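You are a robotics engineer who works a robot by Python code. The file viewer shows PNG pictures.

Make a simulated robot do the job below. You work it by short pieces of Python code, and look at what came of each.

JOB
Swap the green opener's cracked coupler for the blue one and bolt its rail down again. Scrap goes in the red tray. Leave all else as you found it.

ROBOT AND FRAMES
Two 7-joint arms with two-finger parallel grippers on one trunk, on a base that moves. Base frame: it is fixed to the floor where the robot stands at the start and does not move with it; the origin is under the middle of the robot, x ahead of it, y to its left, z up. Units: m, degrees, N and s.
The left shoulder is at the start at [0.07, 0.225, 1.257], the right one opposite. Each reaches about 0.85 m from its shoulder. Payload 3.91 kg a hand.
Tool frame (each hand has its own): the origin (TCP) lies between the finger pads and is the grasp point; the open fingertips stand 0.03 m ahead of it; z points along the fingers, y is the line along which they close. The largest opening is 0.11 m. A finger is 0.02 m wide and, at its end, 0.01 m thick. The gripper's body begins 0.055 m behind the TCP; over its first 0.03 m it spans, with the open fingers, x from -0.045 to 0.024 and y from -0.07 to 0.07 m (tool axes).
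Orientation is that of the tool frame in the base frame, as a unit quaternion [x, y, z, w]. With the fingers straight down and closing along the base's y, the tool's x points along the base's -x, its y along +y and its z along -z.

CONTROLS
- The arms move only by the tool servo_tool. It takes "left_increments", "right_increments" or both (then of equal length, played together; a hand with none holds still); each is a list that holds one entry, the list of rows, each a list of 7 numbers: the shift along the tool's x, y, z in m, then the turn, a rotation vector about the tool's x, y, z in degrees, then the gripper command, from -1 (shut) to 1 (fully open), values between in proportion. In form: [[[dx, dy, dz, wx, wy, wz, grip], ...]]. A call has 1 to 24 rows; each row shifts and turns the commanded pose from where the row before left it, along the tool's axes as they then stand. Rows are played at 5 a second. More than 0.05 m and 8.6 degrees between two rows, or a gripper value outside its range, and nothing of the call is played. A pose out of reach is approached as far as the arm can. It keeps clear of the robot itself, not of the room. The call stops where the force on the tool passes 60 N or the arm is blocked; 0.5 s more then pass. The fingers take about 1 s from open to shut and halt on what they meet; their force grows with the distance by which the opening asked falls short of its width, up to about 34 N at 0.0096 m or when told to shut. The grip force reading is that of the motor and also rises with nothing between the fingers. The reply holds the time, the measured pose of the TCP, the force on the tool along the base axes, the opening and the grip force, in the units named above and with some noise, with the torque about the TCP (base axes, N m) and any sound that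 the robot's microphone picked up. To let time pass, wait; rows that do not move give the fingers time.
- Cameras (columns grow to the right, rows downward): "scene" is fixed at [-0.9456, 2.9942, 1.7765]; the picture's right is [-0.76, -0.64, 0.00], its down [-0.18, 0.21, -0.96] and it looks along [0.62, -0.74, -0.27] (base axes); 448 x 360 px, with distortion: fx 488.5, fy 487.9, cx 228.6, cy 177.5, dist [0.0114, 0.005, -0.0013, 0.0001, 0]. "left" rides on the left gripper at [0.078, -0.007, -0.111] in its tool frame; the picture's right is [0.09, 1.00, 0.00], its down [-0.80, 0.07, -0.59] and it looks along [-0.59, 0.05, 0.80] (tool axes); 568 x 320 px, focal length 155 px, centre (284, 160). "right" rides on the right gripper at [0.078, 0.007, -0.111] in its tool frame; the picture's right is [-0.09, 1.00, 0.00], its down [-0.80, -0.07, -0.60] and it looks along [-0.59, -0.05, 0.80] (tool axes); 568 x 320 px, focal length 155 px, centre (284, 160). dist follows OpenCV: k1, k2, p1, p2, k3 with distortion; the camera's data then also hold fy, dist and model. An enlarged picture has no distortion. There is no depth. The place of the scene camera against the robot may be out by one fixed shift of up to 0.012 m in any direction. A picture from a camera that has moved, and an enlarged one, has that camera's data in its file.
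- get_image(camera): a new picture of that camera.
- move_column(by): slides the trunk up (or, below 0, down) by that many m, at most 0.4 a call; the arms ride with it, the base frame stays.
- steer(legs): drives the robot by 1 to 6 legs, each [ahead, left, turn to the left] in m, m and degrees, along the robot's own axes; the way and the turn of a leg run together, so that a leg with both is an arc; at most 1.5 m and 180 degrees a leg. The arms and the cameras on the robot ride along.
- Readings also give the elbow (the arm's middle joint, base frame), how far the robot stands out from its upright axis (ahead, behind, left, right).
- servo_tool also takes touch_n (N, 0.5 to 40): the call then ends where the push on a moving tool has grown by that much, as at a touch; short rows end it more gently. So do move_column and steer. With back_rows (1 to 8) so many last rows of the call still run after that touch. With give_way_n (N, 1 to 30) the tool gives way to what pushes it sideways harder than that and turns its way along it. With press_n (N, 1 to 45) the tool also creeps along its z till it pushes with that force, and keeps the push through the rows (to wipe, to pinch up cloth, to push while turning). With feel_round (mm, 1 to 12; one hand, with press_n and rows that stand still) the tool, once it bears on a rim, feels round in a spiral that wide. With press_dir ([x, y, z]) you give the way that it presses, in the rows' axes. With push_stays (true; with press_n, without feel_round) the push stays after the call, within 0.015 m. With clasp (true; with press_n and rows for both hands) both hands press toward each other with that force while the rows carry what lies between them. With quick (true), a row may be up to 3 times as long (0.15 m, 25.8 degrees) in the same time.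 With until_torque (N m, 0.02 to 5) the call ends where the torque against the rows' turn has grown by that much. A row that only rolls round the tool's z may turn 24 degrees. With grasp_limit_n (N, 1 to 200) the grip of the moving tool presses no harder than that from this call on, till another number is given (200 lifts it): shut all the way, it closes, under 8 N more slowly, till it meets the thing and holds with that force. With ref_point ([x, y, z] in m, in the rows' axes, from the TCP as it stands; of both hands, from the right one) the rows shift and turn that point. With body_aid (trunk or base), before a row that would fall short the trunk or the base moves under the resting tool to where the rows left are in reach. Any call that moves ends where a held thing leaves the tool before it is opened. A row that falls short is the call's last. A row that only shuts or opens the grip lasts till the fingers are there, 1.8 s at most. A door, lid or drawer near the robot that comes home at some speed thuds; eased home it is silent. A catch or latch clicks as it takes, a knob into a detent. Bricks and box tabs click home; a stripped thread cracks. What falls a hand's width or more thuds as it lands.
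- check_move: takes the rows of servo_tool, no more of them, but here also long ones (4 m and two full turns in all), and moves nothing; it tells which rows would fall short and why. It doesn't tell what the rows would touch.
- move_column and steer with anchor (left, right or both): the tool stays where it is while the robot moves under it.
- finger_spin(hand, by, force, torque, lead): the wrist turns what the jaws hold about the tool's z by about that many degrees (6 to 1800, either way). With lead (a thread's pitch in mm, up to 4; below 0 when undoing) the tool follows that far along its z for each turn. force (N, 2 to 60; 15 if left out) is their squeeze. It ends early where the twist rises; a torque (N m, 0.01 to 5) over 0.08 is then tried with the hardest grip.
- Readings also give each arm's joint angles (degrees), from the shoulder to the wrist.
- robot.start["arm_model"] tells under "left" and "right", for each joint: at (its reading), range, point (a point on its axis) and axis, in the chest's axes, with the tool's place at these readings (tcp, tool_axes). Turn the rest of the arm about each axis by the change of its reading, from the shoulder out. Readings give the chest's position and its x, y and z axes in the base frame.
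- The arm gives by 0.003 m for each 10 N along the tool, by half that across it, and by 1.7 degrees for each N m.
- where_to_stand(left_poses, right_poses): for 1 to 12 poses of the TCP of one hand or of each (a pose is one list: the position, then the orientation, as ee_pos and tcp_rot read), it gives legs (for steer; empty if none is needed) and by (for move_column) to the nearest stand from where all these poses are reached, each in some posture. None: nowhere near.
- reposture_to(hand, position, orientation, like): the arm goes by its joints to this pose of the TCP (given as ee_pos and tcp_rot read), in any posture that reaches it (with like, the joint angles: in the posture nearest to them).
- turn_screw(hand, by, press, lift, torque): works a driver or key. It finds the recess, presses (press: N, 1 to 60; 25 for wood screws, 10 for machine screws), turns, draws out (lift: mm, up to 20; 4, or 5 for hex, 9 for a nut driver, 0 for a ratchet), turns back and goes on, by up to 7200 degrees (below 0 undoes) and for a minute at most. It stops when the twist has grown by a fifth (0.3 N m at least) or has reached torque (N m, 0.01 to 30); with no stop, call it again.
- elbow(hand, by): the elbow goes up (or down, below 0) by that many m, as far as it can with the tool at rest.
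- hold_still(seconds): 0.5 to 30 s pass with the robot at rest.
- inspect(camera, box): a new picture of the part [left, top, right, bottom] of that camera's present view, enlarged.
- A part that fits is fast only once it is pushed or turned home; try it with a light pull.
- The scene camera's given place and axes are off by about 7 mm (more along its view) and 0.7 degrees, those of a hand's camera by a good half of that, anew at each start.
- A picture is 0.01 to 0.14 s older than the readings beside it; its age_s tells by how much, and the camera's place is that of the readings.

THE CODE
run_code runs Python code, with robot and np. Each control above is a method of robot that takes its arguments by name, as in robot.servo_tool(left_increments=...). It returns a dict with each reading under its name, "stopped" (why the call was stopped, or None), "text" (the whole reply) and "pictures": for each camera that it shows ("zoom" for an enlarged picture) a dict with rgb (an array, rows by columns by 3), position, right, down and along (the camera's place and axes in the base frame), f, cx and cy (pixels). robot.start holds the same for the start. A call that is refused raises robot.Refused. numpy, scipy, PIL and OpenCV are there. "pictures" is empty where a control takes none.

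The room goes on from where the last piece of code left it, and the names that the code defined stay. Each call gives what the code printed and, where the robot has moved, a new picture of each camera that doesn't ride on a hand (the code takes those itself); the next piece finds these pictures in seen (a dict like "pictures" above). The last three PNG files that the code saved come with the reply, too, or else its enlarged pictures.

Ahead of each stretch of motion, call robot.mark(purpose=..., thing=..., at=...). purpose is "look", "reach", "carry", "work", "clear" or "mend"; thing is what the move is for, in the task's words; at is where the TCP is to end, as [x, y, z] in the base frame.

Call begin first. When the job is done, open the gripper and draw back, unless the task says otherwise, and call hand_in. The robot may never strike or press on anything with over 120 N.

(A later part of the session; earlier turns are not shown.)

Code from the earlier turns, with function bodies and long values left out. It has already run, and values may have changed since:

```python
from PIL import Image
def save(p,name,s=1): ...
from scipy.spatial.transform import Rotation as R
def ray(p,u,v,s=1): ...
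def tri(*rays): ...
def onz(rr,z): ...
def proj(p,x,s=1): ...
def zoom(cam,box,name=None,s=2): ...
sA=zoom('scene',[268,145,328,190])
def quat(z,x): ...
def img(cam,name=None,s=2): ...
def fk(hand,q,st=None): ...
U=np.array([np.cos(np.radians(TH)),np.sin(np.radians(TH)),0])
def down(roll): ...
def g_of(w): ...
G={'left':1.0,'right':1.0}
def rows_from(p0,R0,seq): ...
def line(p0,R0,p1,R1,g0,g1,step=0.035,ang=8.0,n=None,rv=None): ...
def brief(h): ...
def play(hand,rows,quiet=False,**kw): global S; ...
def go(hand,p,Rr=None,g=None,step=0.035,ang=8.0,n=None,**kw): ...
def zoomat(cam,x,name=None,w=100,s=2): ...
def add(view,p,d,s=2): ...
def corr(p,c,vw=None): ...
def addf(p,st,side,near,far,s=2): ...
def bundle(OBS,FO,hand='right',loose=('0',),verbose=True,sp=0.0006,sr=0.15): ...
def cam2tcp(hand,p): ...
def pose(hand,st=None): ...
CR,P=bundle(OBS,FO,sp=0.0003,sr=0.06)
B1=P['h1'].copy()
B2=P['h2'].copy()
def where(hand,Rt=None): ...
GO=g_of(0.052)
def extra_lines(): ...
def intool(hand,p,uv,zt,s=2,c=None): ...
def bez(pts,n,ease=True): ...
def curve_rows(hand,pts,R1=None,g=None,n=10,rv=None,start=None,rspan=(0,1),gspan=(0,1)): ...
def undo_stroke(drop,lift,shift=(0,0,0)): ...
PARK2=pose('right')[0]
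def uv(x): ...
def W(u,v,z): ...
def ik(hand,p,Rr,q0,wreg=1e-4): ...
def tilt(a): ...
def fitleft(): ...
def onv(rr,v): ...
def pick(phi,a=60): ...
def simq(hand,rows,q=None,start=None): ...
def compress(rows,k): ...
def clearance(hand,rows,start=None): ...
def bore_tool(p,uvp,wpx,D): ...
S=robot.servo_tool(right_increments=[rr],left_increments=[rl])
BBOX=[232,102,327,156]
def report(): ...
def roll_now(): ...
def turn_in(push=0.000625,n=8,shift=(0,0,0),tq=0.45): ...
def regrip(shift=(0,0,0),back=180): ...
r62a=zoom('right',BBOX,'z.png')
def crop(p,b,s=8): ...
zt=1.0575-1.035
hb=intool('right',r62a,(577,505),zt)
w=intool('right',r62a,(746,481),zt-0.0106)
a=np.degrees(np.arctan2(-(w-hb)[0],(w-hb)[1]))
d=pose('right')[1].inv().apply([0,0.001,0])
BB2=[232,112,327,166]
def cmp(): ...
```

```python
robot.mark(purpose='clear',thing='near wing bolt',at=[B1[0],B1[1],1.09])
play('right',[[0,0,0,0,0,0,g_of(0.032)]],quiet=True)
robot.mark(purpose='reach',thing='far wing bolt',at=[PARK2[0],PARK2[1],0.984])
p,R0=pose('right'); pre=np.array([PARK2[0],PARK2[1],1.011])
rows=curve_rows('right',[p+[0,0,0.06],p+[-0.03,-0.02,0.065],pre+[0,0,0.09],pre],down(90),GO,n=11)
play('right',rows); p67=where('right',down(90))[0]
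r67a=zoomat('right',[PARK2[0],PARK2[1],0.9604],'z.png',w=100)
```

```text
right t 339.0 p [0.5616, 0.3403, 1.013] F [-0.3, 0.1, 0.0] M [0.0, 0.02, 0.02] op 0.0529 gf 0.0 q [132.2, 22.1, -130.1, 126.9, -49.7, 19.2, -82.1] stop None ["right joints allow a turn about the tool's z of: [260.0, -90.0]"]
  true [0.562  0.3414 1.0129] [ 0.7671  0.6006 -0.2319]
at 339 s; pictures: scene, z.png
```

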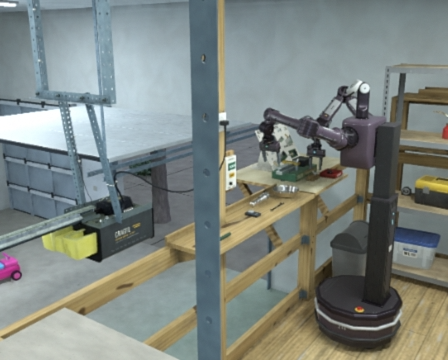

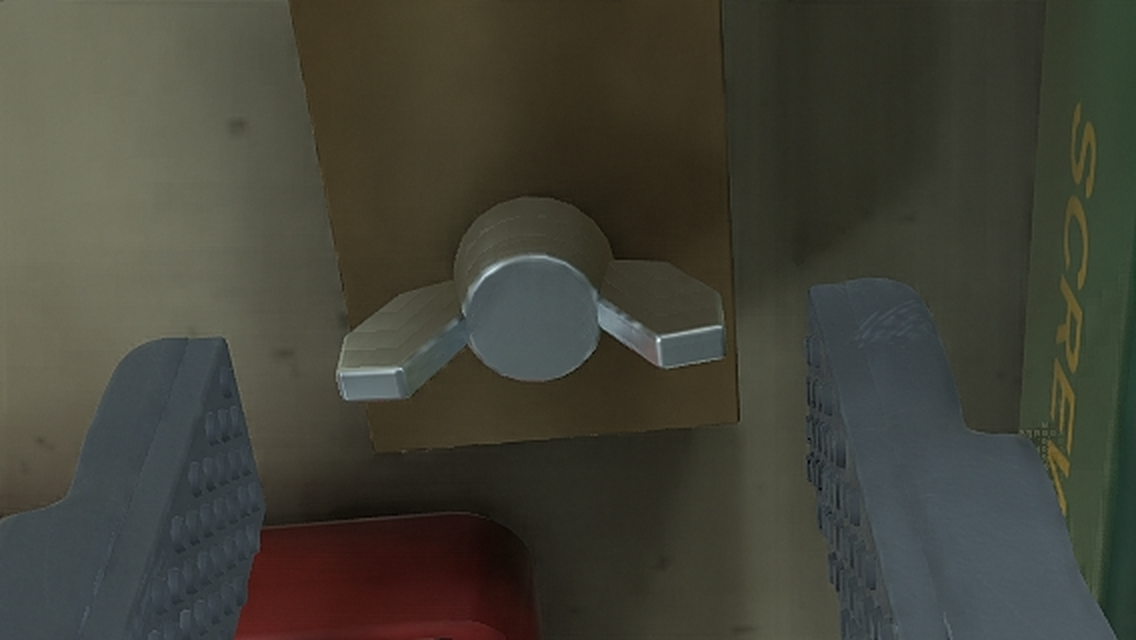

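```python
hx=onz(ray(corr(r67a,CR),533,318,2),0.9605);print(hx)
play('right',curve_rows('right',[[hx[0],hx[1],0.984]],down(90),n=3)+[[0,0,0,0,0,0,g_of(0.047)],[0,0,0,0,0,0,-1]])
p,R0=where('right',down(90))
assert abs(S['right_opening']-0.0386)<0.002
ZH=p[2]-0.9605
robot.mark(purpose='carry',thing='far wing bolt',at=[B2[0],B2[1],1.065])
rows=[[0,0,-0.004,0,0,0,-1]]+[[0,0,-0.007,0,0,0,-1]]*3+curve_rows('right',[p+[0,0,0.15],[B2[0]-0.08,B2[1]-0.02,1.15],[B2[0],B2[1],1.13],[B2[0],B2[1],1.024+ZH+0.030+0.006]],down(90),n=13,start=(p+R0.apply([0,0,-0.025]),R0))
q=p.copy();Rq=R0;dm=9
for r_ in rows:
    q=q+Rq.apply(r_[:3]);Rq=Rq*R.from_rotvec(r_[3:6],degrees=True); dm=min(dm,np.linalg.norm(q-[0,0,0.054]-[B1[0],B1[1],1.036]))
print('least distance of tip from near bolt',dm); assert dm>0.028
play('right',rows)
p68=where('right',down(90))[0]; print(ZH)
r68a=zoom('right',BBOX,'z.png')
```

```text
[0.5619 0.3396 0.9605]
right t 341.5 p [0.5613, 0.3396, 0.9827] F [-0.6, 0.0, -0.1] M [-0.02, -0.02, 0.02] op 0.0388 gf 33.9 q [125.7, 21.5, -129.6, 125.7, -51.9, 13.4, -82.9] stop None ["right joints allow a turn about the tool's z of: [260.0, -90.0]"]
  true [0.5607 0.3404 0.9849] [-0.2027 -0.1997 -0.3226]
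least distance of tip from near bolt 0.0440125653788177
right t 345.3 p [0.7428, 0.4139, 1.0835] F [-0.4, 0.7, -0.5] M [0.0, -0.03, 0.03] op 0.0388 gf 33.6 q [126.8, 2.4, -131.8, 78.6, -57.6, 43.1, -105.3] stop None ["right joints allow a turn about the tool's z of: [290.0, -80.0]"]
  true [0.743  0.4146 1.084 ] [-0.1002 -0.1894  0.2246]
0.024380657123587612
at 345 s; pictures: scene, z.png
```

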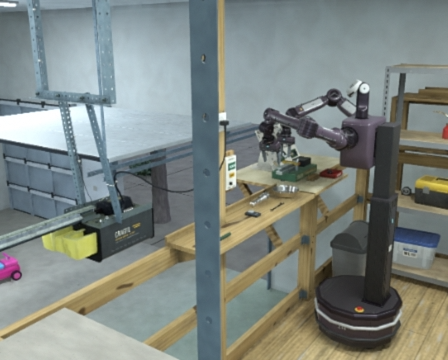

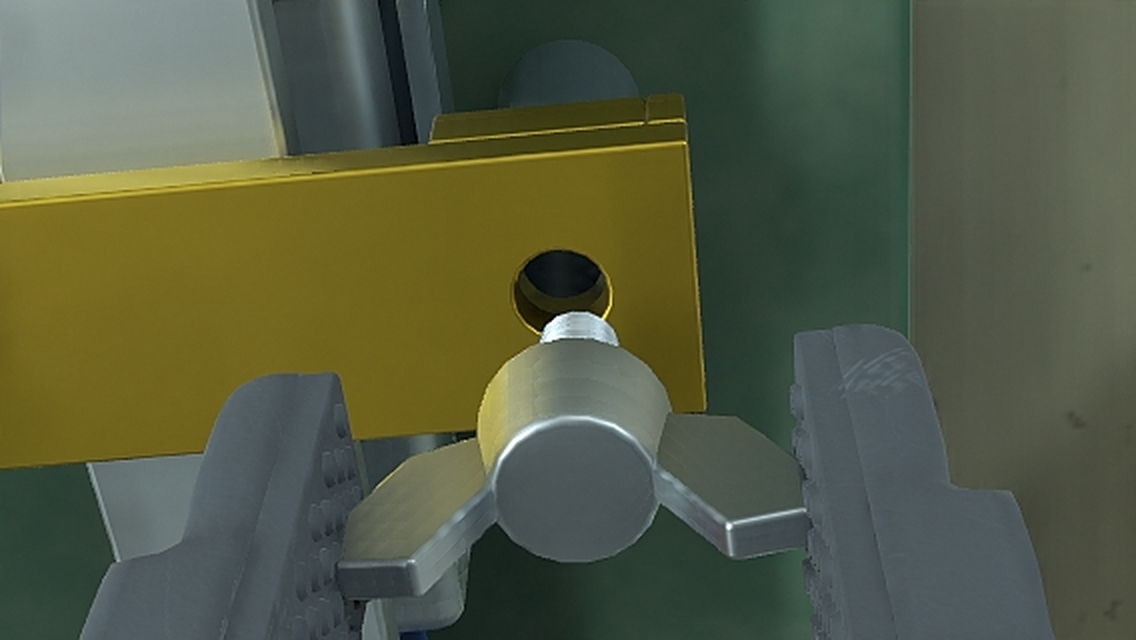

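```python
h=intool('right',r68a,(562,294),p68[2]-1.0240);b=intool('right',r68a,(576,490),0.023);print(h,b)
dx,dy=(h-b)[:2]
play('right',[[dx,dy,0.002,0,0,0,-1]]+[[0,0,0.0025,0,0,0,-1]]*5+[[0,0,0.0015,0,0,0,-1]]*8,touch_n=4)
where('right',down(90))
r69a=zoom('right',BBOX,'z.png')
```

```text
[ 0.0012 -0.0018  0.06  ] [-0.      0.0001  0.023 ]
right t 347.9 p [0.7405, 0.4163, 1.0653] F [2.5, -1.0, -0.8] M [0.0, -0.06, 0.01] op 0.0388 gf 33.8 q [124.7, 2.3, -131.7, 79.2, -56.6, 40.6, -104.0] stop stopped in row 11 (right hand): the force on the tool changed by as much as was asked; the commanded pose now lies on the row's line, as far along as the tool got ["right joints allow a turn about the tool's z of: [290.0, -80.0]", "stopped in row 11 (right hand): the force on the tool changed by as much as was asked; the commanded pose now lies on the row's line, as far along as the tool got"]
  true [0.7423 0.4167 1.0645] [-0.1824 -0.3344  0.0758]
at 348 s; pictures: scene, z.png
```

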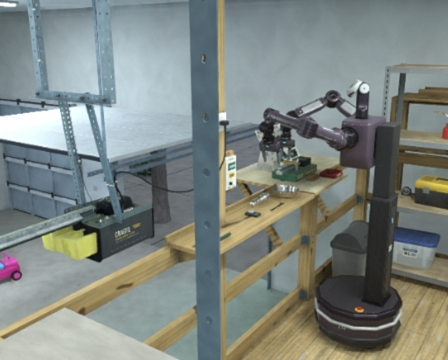

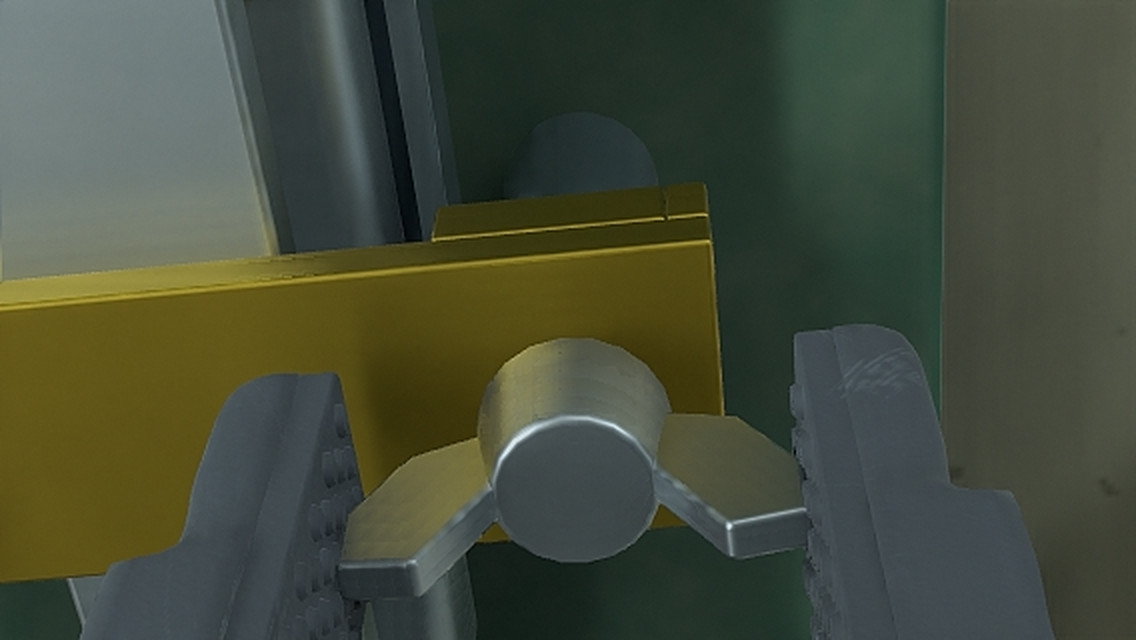

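```python
robot.mark(purpose='work',thing='far wing bolt',at=[B2[0],B2[1],1.059])
turn_in(0.0018,shift=(0.0006,0,0),tq=0.25); n2=1
for i in range(6):
    if S['stopped'] or abs(S['right_opening']-0.0388)>0.0006: break
    regrip(); turn_in(0.00065,tq=0.25,n=8 if i<5 else 12); n2+=1
print(n2)
r70a=zoom('right',BBOX,'z.png'); cmp(); brief('right')
```

```text
t 349.9 F [5.6, 0.2, 1.6] M [-0.03, 0.21, 0.02] op 0.0388 p [0.7427 0.4164 1.0639] roll 270.0 None []
t 356.2 F [3.1, 0.8, 1.1] M [0.07, -0.01, 0.04] op 0.0388 p [0.7413 0.4165 1.0631] roll 269.8 None []
t 362.4 F [2.1, -1.3, 2.1] M [-0.08, 0.12, 0.04] op 0.0388 p [0.742  0.4163 1.0619] roll 270.1 None []
t 368.4 F [2.5, -2.1, 2.1] M [0.04, 0.08, 0.05] op 0.0388 p [0.741  0.4158 1.0613] roll 270.3 None []
t 373.9 F [2.7, -1.8, 2.3] M [0.04, -0.01, 0.03] op 0.0388 p [0.7415 0.4157 1.061 ] roll 270.0 None []
t 379.6 F [4.2, -0.8, 2.2] M [-0.09, 0.24, 0.01] op 0.0388 p [0.743  0.4159 1.0599] roll 270.0 None []
t 386.7 F [3.5, -2.1, 0.9] M [-0.1, 0.17, 0.04] op 0.0388 p [0.7416 0.416  1.0585] roll 270.0 None []
7
right t 386.7 p [0.7414, 0.4159, 1.0585] F [3.5, -2.1, 0.9] M [-0.1, 0.17, 0.04] op 0.0388 gf 33.9 q [114.8, 6.6, -117.1, 74.1, -73.8, 29.8, 65.8] stop None ["right joints allow a turn about the tool's z of: [110.0, -260.0]"]
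at 387 s; pictures: scene, z.png, cmp.png
```

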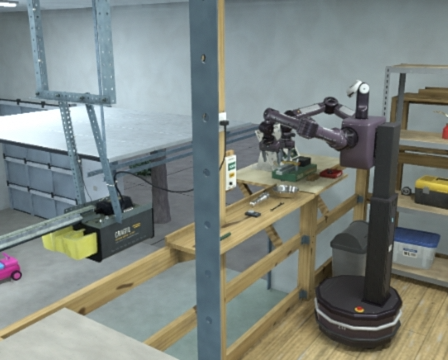

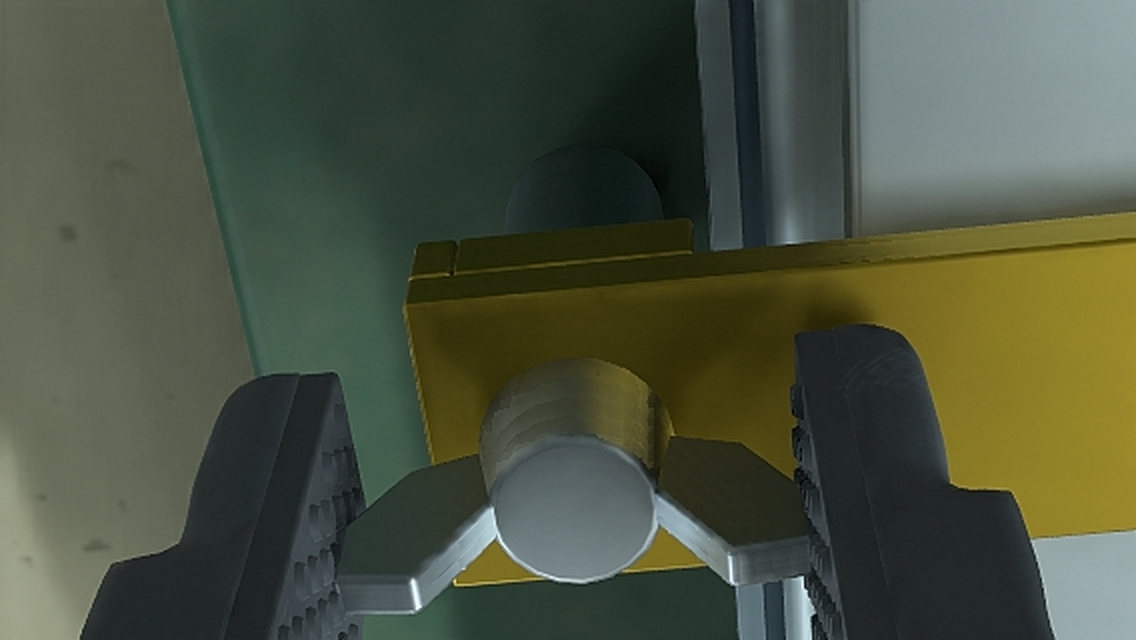

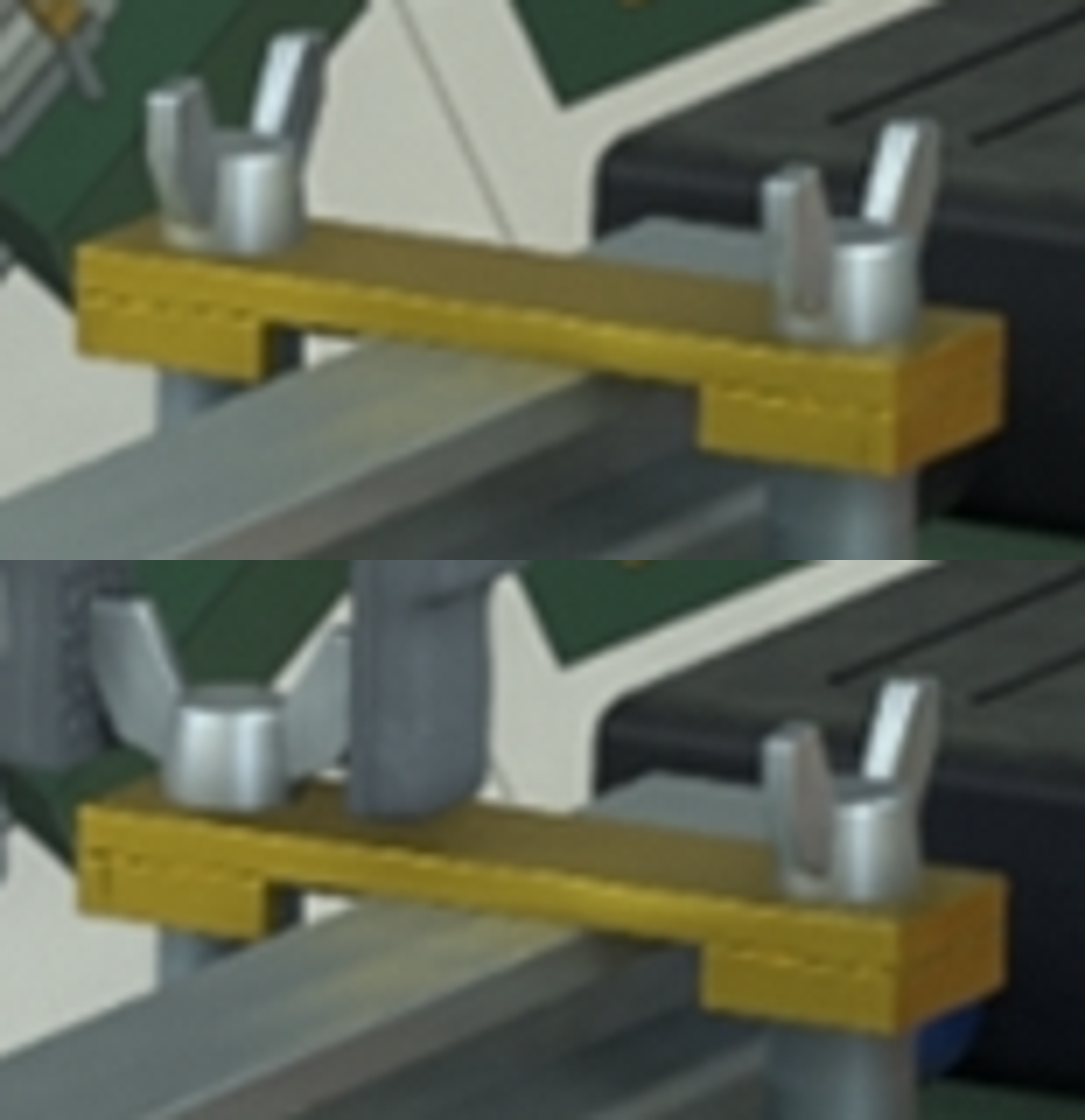

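```python
d=pose('right')[1].inv().apply([0.0006,-0.0003,0.0015])
play('right',[[0,0,0,0,0,0,GO],[*d,0,0,-22.5,GO],[0,0,0,0,0,-22.5,GO],[0,0,0,0,0,-22.5,g_of(0.048)],[0,0,0,0,0,-22.5,g_of(0.04)],[0,0,0,0,0,0,g_of(0.03)],[0,0,0,0,0,0,-1]],quiet=True); report()
assert 0.012<S['right_opening']<0.018
play('right',[[0,0,0.00003,0,0,8,-1]]*22,quiet=True,until_torque=0.45); report()
r71a=zoom('right',BB2,'z.png'); cmp(); brief('right')
```

```text
t 389.7 F [0.0, -1.0, 0.0] M [0.04, -0.01, -0.02] op 0.0153 p [0.7416 0.4161 1.0597] roll 180.0 None []
t 394.5 F [1.8, 2.2, -0.3] M [0.03, -0.05, 0.05] op 0.0154 p [0.7409 0.4166 1.0596] roll 355.8 None []
right t 394.5 p [0.742, 0.4159, 1.059] F [1.8, 2.2, -0.3] M [0.03, -0.05, 0.05] op 0.0154 gf 33.9 q [114.0, 7.3, -115.4, 74.1, -75.0, 28.3, 150.9] stop None ["right joints allow a turn about the tool's z of: [20.0, -340.0]"]
at 394 s; pictures: scene, z.png, cmp.png
```

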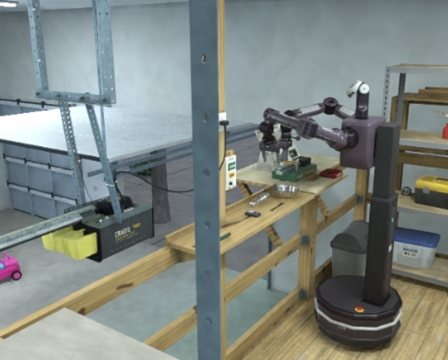

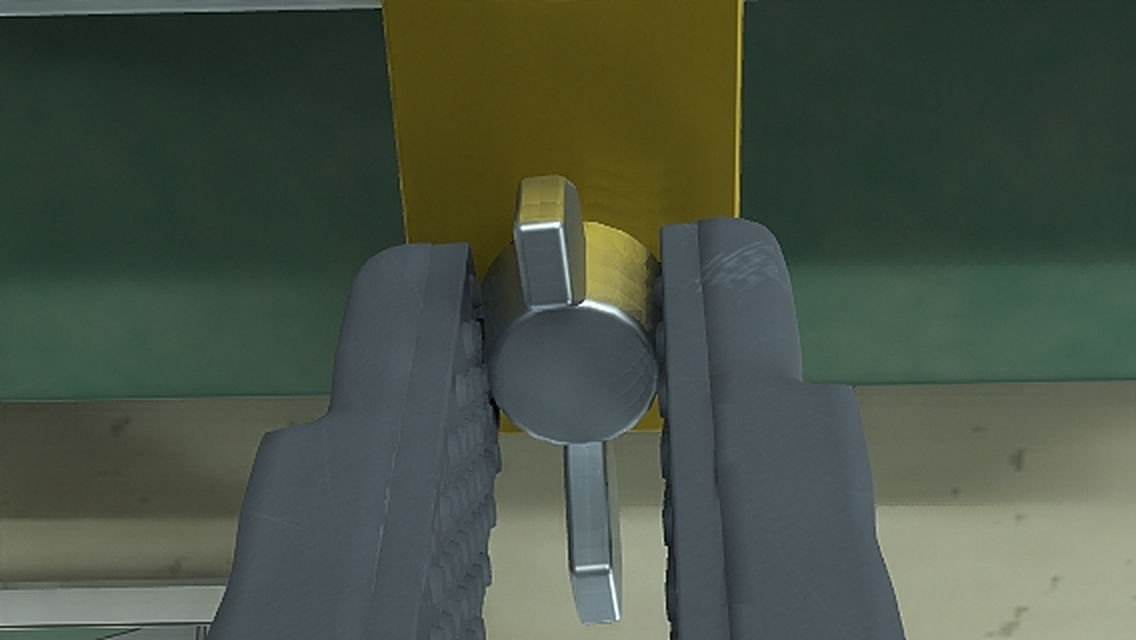

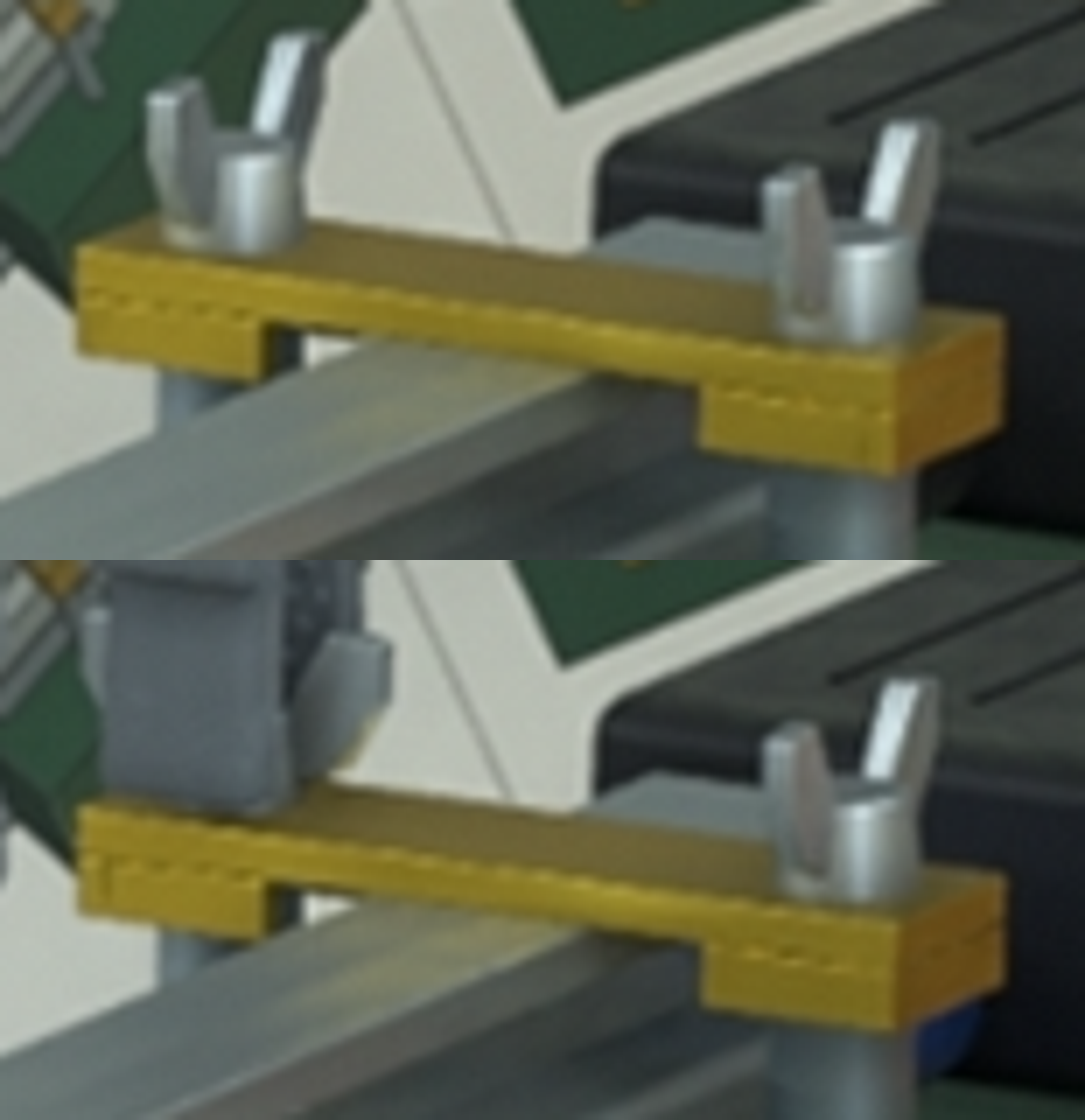

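```python
def hub_regrip(back=180):
    n=int(np.ceil(back/23.5))
    play('right',[[0,0,0,0,0,0,GO]]+[[0,0,0,0,0,-back/n,GO]]*(n-1)+[[0,0,0,0,0,-back/n,g_of(0.042)],[0,0,0,0,0,0,g_of(0.03)],[0,0,0,0,0,0,-1]],quiet=True); report()
    assert 0.012<S['right_opening']<0.018
hub_regrip()
play('right',[[0,0,0.00003,0,0,8,-1]]*22,quiet=True,until_torque=0.45); report()
r72a=zoom('right',BB2,'z.png'); cmp(); brief('right')
```

```text
t 398.7 F [-0.3, 1.8, -0.1] M [-0.02, 0.02, 0.0] op 0.0154 p [0.7418 0.4164 1.0589] roll 175.6 None []
t 405.6 F [-1.6, -0.4, 2.1] M [-0.01, 0.06, -0.07] op 0.0153 p [0.7411 0.4168 1.0609] roll 337.8 stopped in row 21 (right hand): the torque grew by the amount asked; the commanded pose is now the measured one ['stopped in row 21 (right hand): the torque grew by the amount asked; the commanded pose is now the measured one']
right t 405.6 p [0.7421, 0.4159, 1.0606] F [-1.6, -0.4, 2.1] M [-0.01, 0.06, -0.07] op 0.0153 gf 34.2 q [115.8, 6.0, -118.9, 73.8, -72.3, 32.0, 133.7] stop stopped in row 21 (right hand): the torque grew by the amount asked; the commanded pose is now the measured one ["right joints allow a turn about the tool's z of: [40.0, -330.0]", 'stopped in row 21 (right hand): the torque grew by the amount asked; the commanded pose is now the measured one']
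at 406 s; pictures: scene, z.png, cmp.png
```

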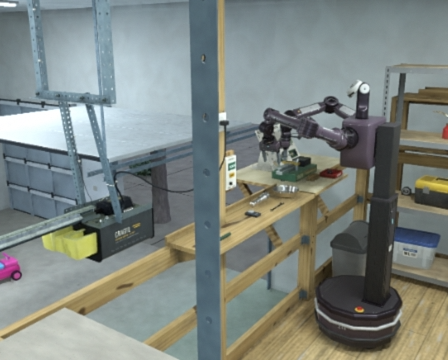

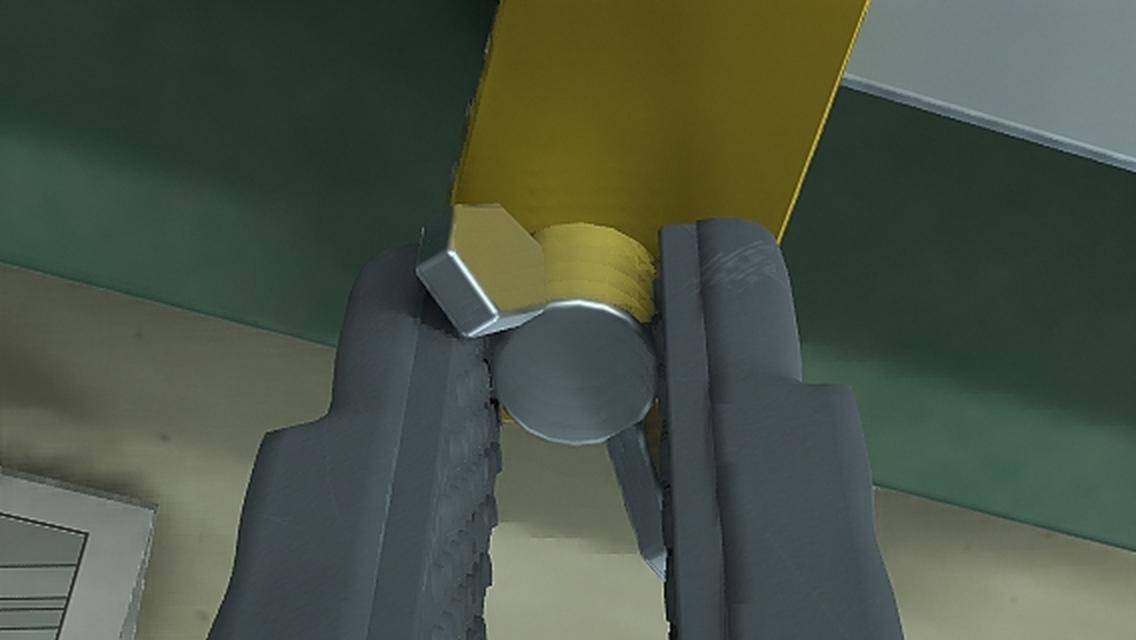

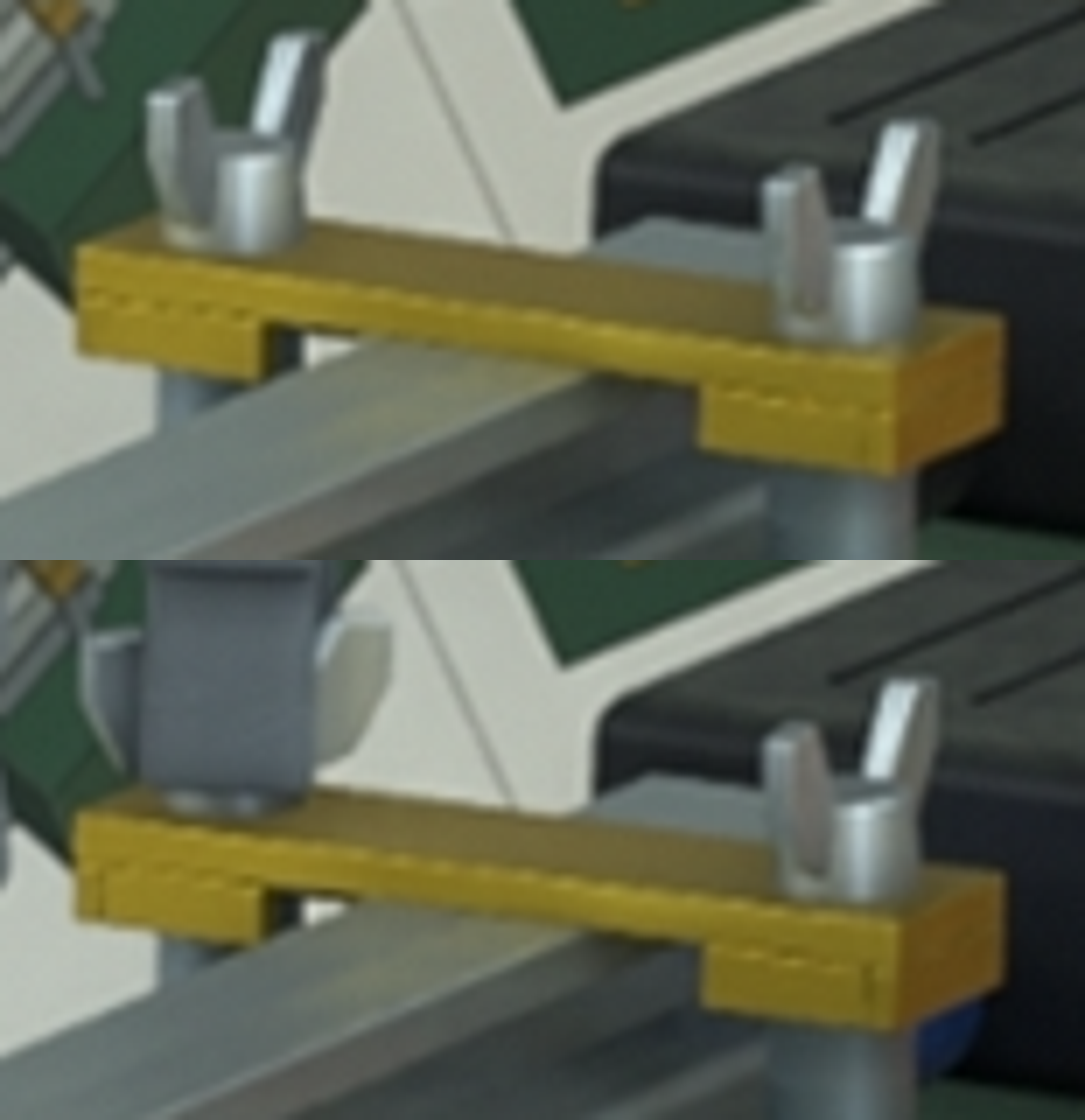

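```python
robot.mark(purpose='clear',thing='far wing bolt',at=[B2[0],B2[1],1.09])
play('right',[[0,0,0,0,0,0,GO]],quiet=True)
robot.mark(purpose='reach',thing='near wing bolt',at=[B1[0],B1[1],1.06])
p,R0=pose('right'); pre=np.array([B1[0],B1[1],1.084])
rows=curve_rows('right',[p+[0,0,0.045],pre+[0.01,0,0.02],pre],None,g_of(0.04),n=14,rv=[0,0,90-roll_now()],rspan=(0.15,1),gspan=(0.5,1))
print(max(abs(r_[5]) for r_ in rows))
for r_ in rows: r_[3]=r_[4]=0.0
play('right',rows); p73=where('right',down(90))[0]
r73a=zoomat('right',B1+0.035*U,'z.png',w=140)
```

```text
20.791571664185618
Traceback (most recent call last):
  File "code81", line 9, in <module>
    play('right',rows); p73=where('right',down(90))[0]
    ~~~~^^^^^^^^^^^^^^
  File "code9", line 26, in play
    S=robot.servo_tool(**{hand+'_increments':[rows[i:i+24]]},**kw)
Refused: row 3 steps farther than a row can; nothing moved
at 407 s; pictures: scene
```

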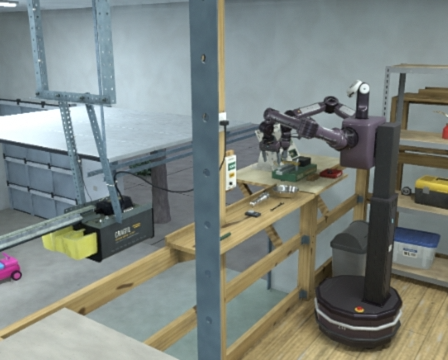

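```python
p,R0=pose('right'); p1=p+R0.apply([0,0,-0.02])
rows=[[0,0,-0.01,0,0,0,GO]]*2+curve_rows('right',[p1+[0,0,0.028],pre+[0.005,0,0.022],pre],None,g_of(0.04),n=14,rv=[0,0,90-roll_now()],start=(p1,R0),gspan=(0.5,1))
play('right',rows,quick=True); p73=where('right',down(90))[0]
r73a=zoomat('right',B1+0.035*U,'z.png',w=140)
```

```text
right t 410.7 p [0.6591, 0.4086, 1.0842] F [0.5, 0.3, 0.2] M [0.0, -0.01, -0.01] op 0.0392 gf 0.1 q [136.2, 7.2, -130.9, 100.5, -49.1, 39.5, -89.4] stop None ["right joints allow a turn about the tool's z of: [270.0, -90.0]"]
  true [0.6599 0.4107 1.0836] [-0.1501  0.353  -0.0011]
at 411 s; pictures: scene, z.png
```

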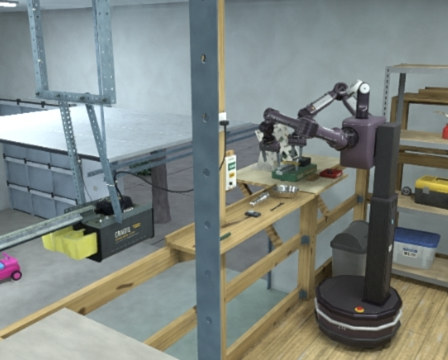

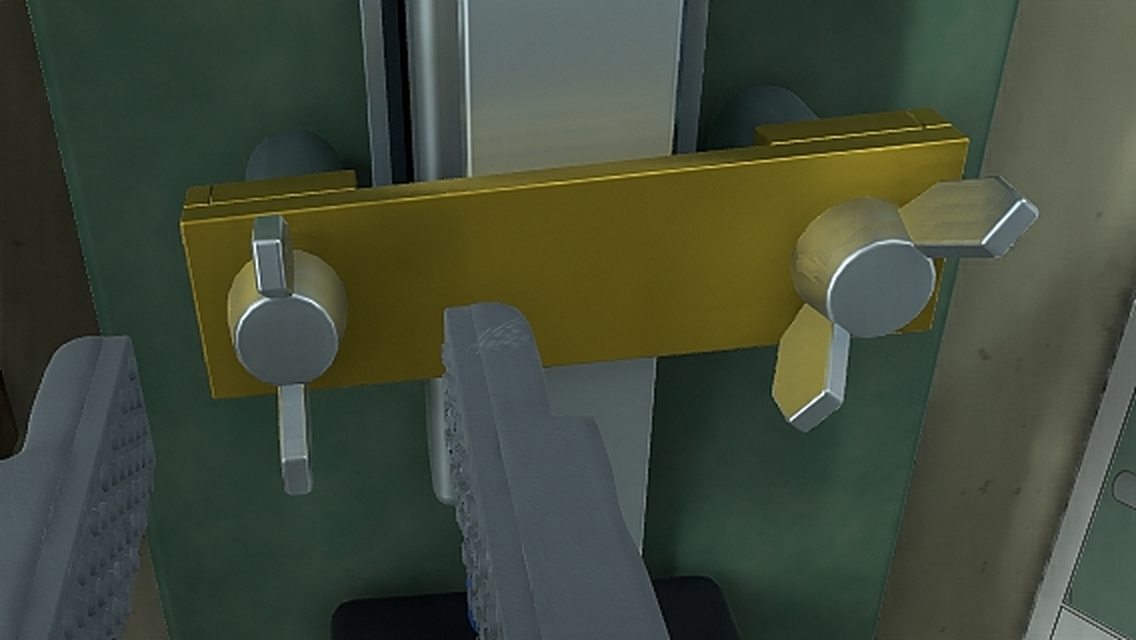

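```python
h=intool('right',r73a,(286,338),p73[2]-1.0361);print(h)
g=G['right']
play('right',[[h[0]/2,h[1]/2,0.009,0,0,0,g]]*2+[[0,0,0.006,0,0,0,g_of(0.034)],[0,0,0,0,0,0,g_of(0.028)],[0,0,0,0,0,0,-1]],quiet=True); report()
assert 0.012<S['right_opening']<0.018
robot.mark(purpose='work',thing='near wing bolt',at=[B1[0],B1[1],1.059])
play('right',[[0,0,0.00003,0,0,8,-1]]*24,quiet=True,until_torque=0.45); report()
r74a=zoom('right',BB2,'z.png'); cmp(); brief('right')
```

```text
[-0.0017 -0.0016  0.0475]
t 412.5 F [1.1, 0.1, 2.0] M [0.0, 0.04, -0.02] op 0.015 p [0.6587 0.4083 1.0598] roll 90.2 None []
t 419.1 F [1.2, 0.9, -1.0] M [-0.03, -0.01, -0.07] op 0.0149 p [0.6585 0.4083 1.0619] roll 253.9 stopped in row 21 (right hand): the torque grew by the amount asked; the commanded pose is now the measured one ['stopped in row 21 (right hand): the torque grew by the amount asked; the commanded pose is now the measured one']
right t 419.1 p [0.6581, 0.4076, 1.0616] F [1.2, 0.9, -1.0] M [-0.03, -0.01, -0.07] op 0.0149 gf 34.1 q [120.3, 14.9, -114.7, 98.2, -69.2, 26.6, 65.6] stop stopped in row 21 (right hand): the torque grew by the amount asked; the commanded pose is now the measured one ["right joints allow a turn about the tool's z of: [110.0, -260.0]", 'stopped in row 21 (right hand): the torque grew by the amount asked; the commanded pose is now the measured one']
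at 419 s; pictures: scene, z.png, cmp.png
```

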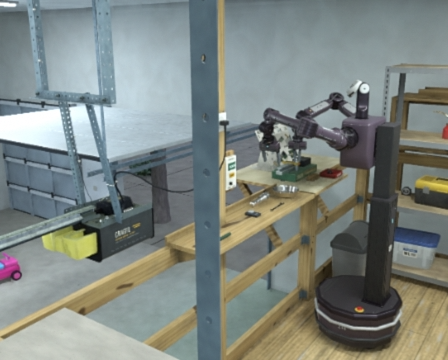

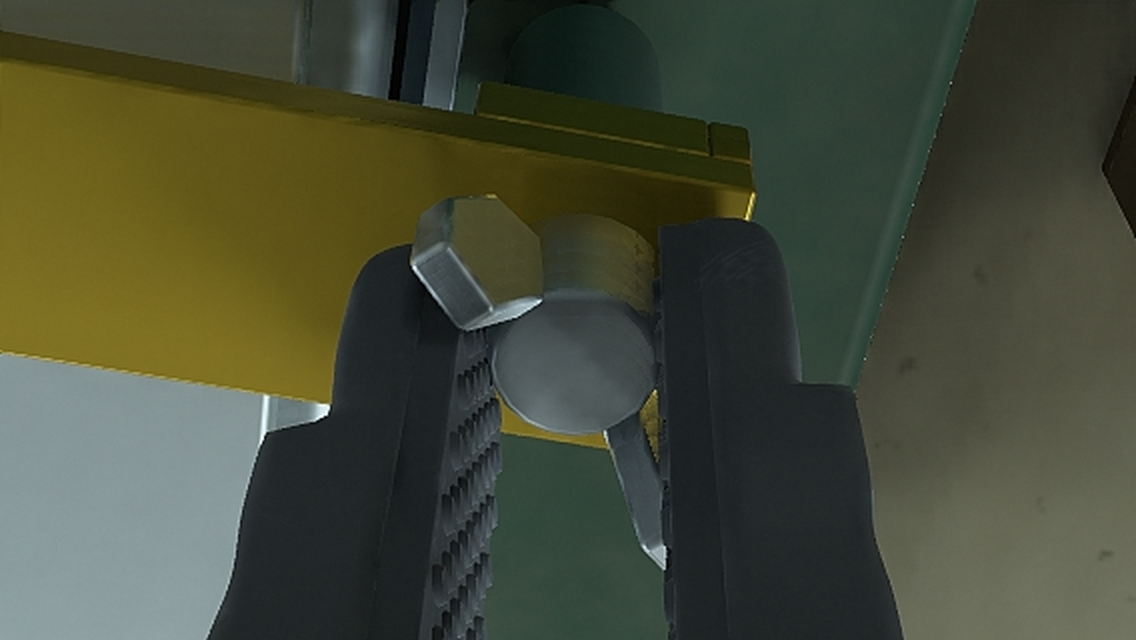

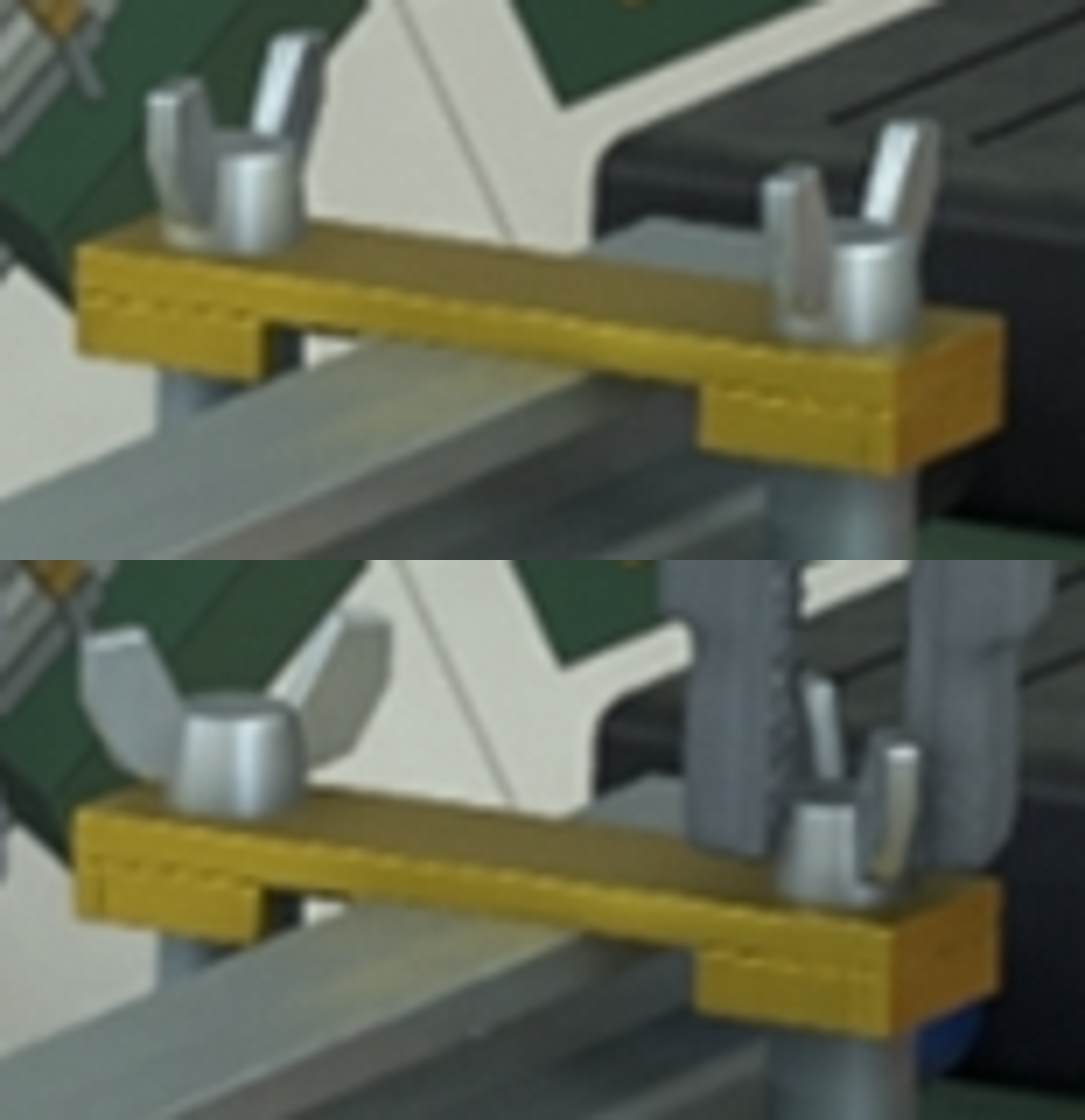

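```python
END=W(-0.13,-0.12,1.17)
robot.mark(purpose='clear',thing='near wing bolt',at=list(END))
play('right',[[0,0,0,0,0,0,g_of(0.045)]],quiet=True)
p,R0=pose('right')
rows=curve_rows('right',[p+[0,0,0.09],END],R0,1.0,n=9,gspan=(0.2,1))
play('right',rows)
rF=img('right','r.png'); rFa=zoomat('right',W(0,-0.04,1.0),'z.png',w=150)
sF=zoom('scene',[230,110,360,215],'z2.png',2.5)
```

```text
right t 422.2 p [0.5843, 0.278, 1.1698] F [-0.4, 0.3, 0.0] M [0.02, -0.04, 0.01] op 0.1097 gf 0.0 q [146.8, 39.3, -118.8, 123.3, -75.4, 40.7, 61.6] stop None ["right joints allow a turn about the tool's z of: [110.0, -240.0]"]
at 422 s; pictures: scene, r.png, z.png, z2.png
```

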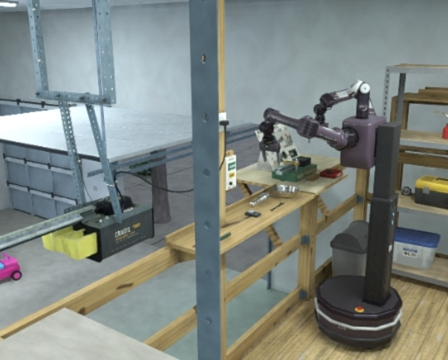

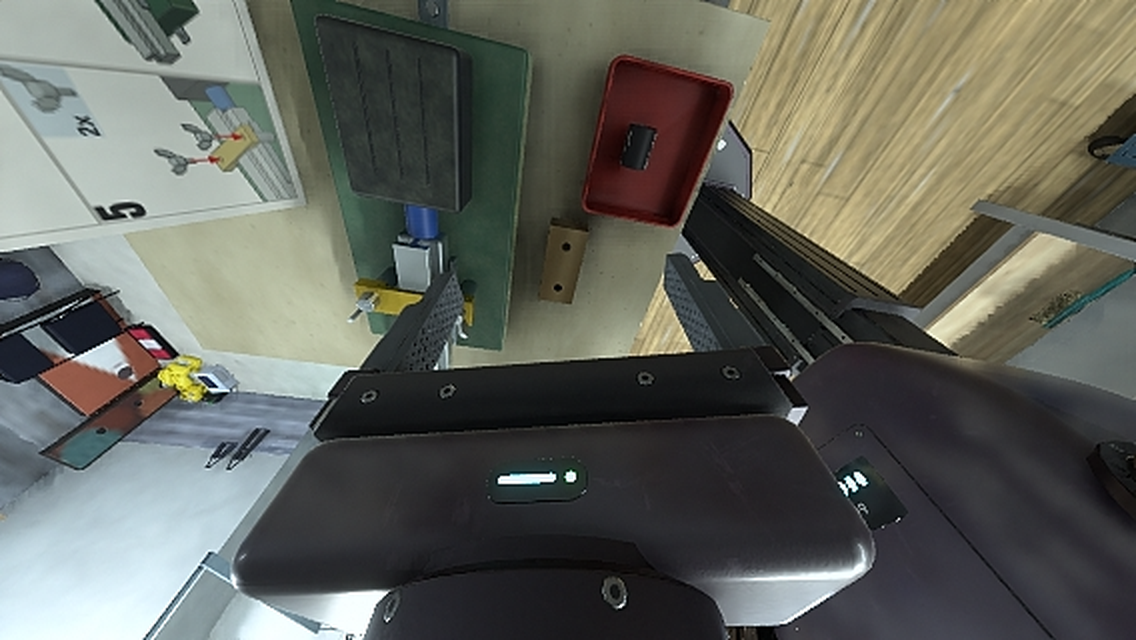

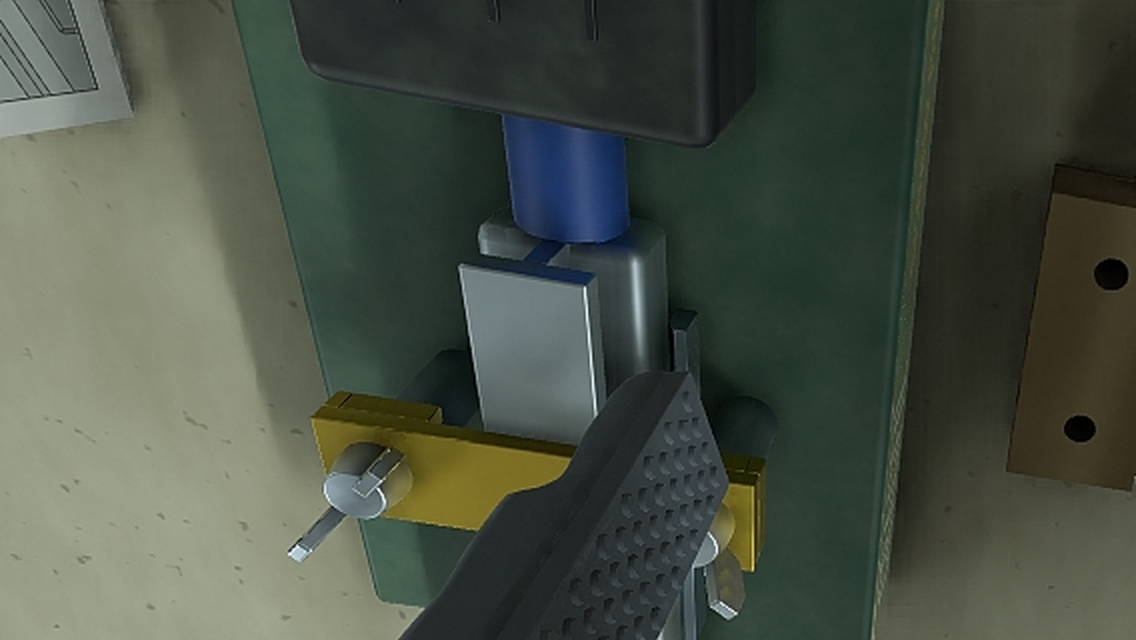

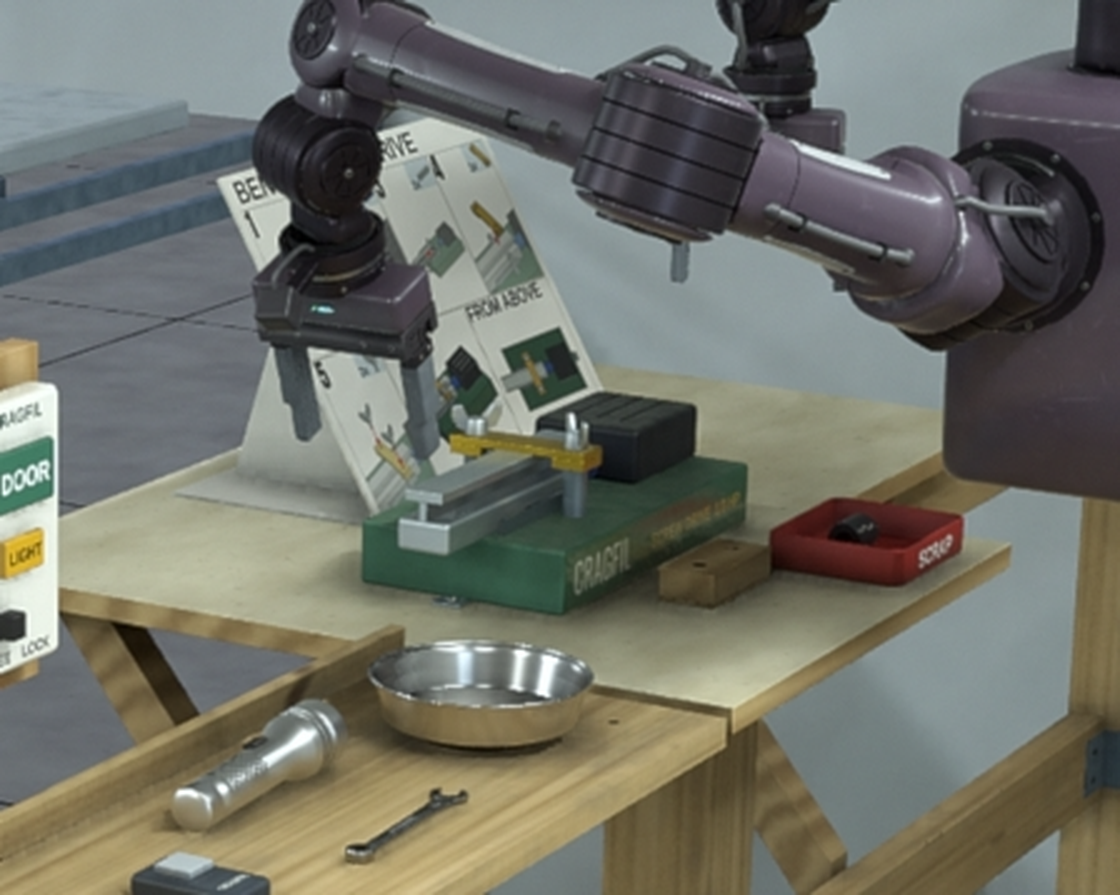

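Request:
hand_in()

```text
Handed in.
```

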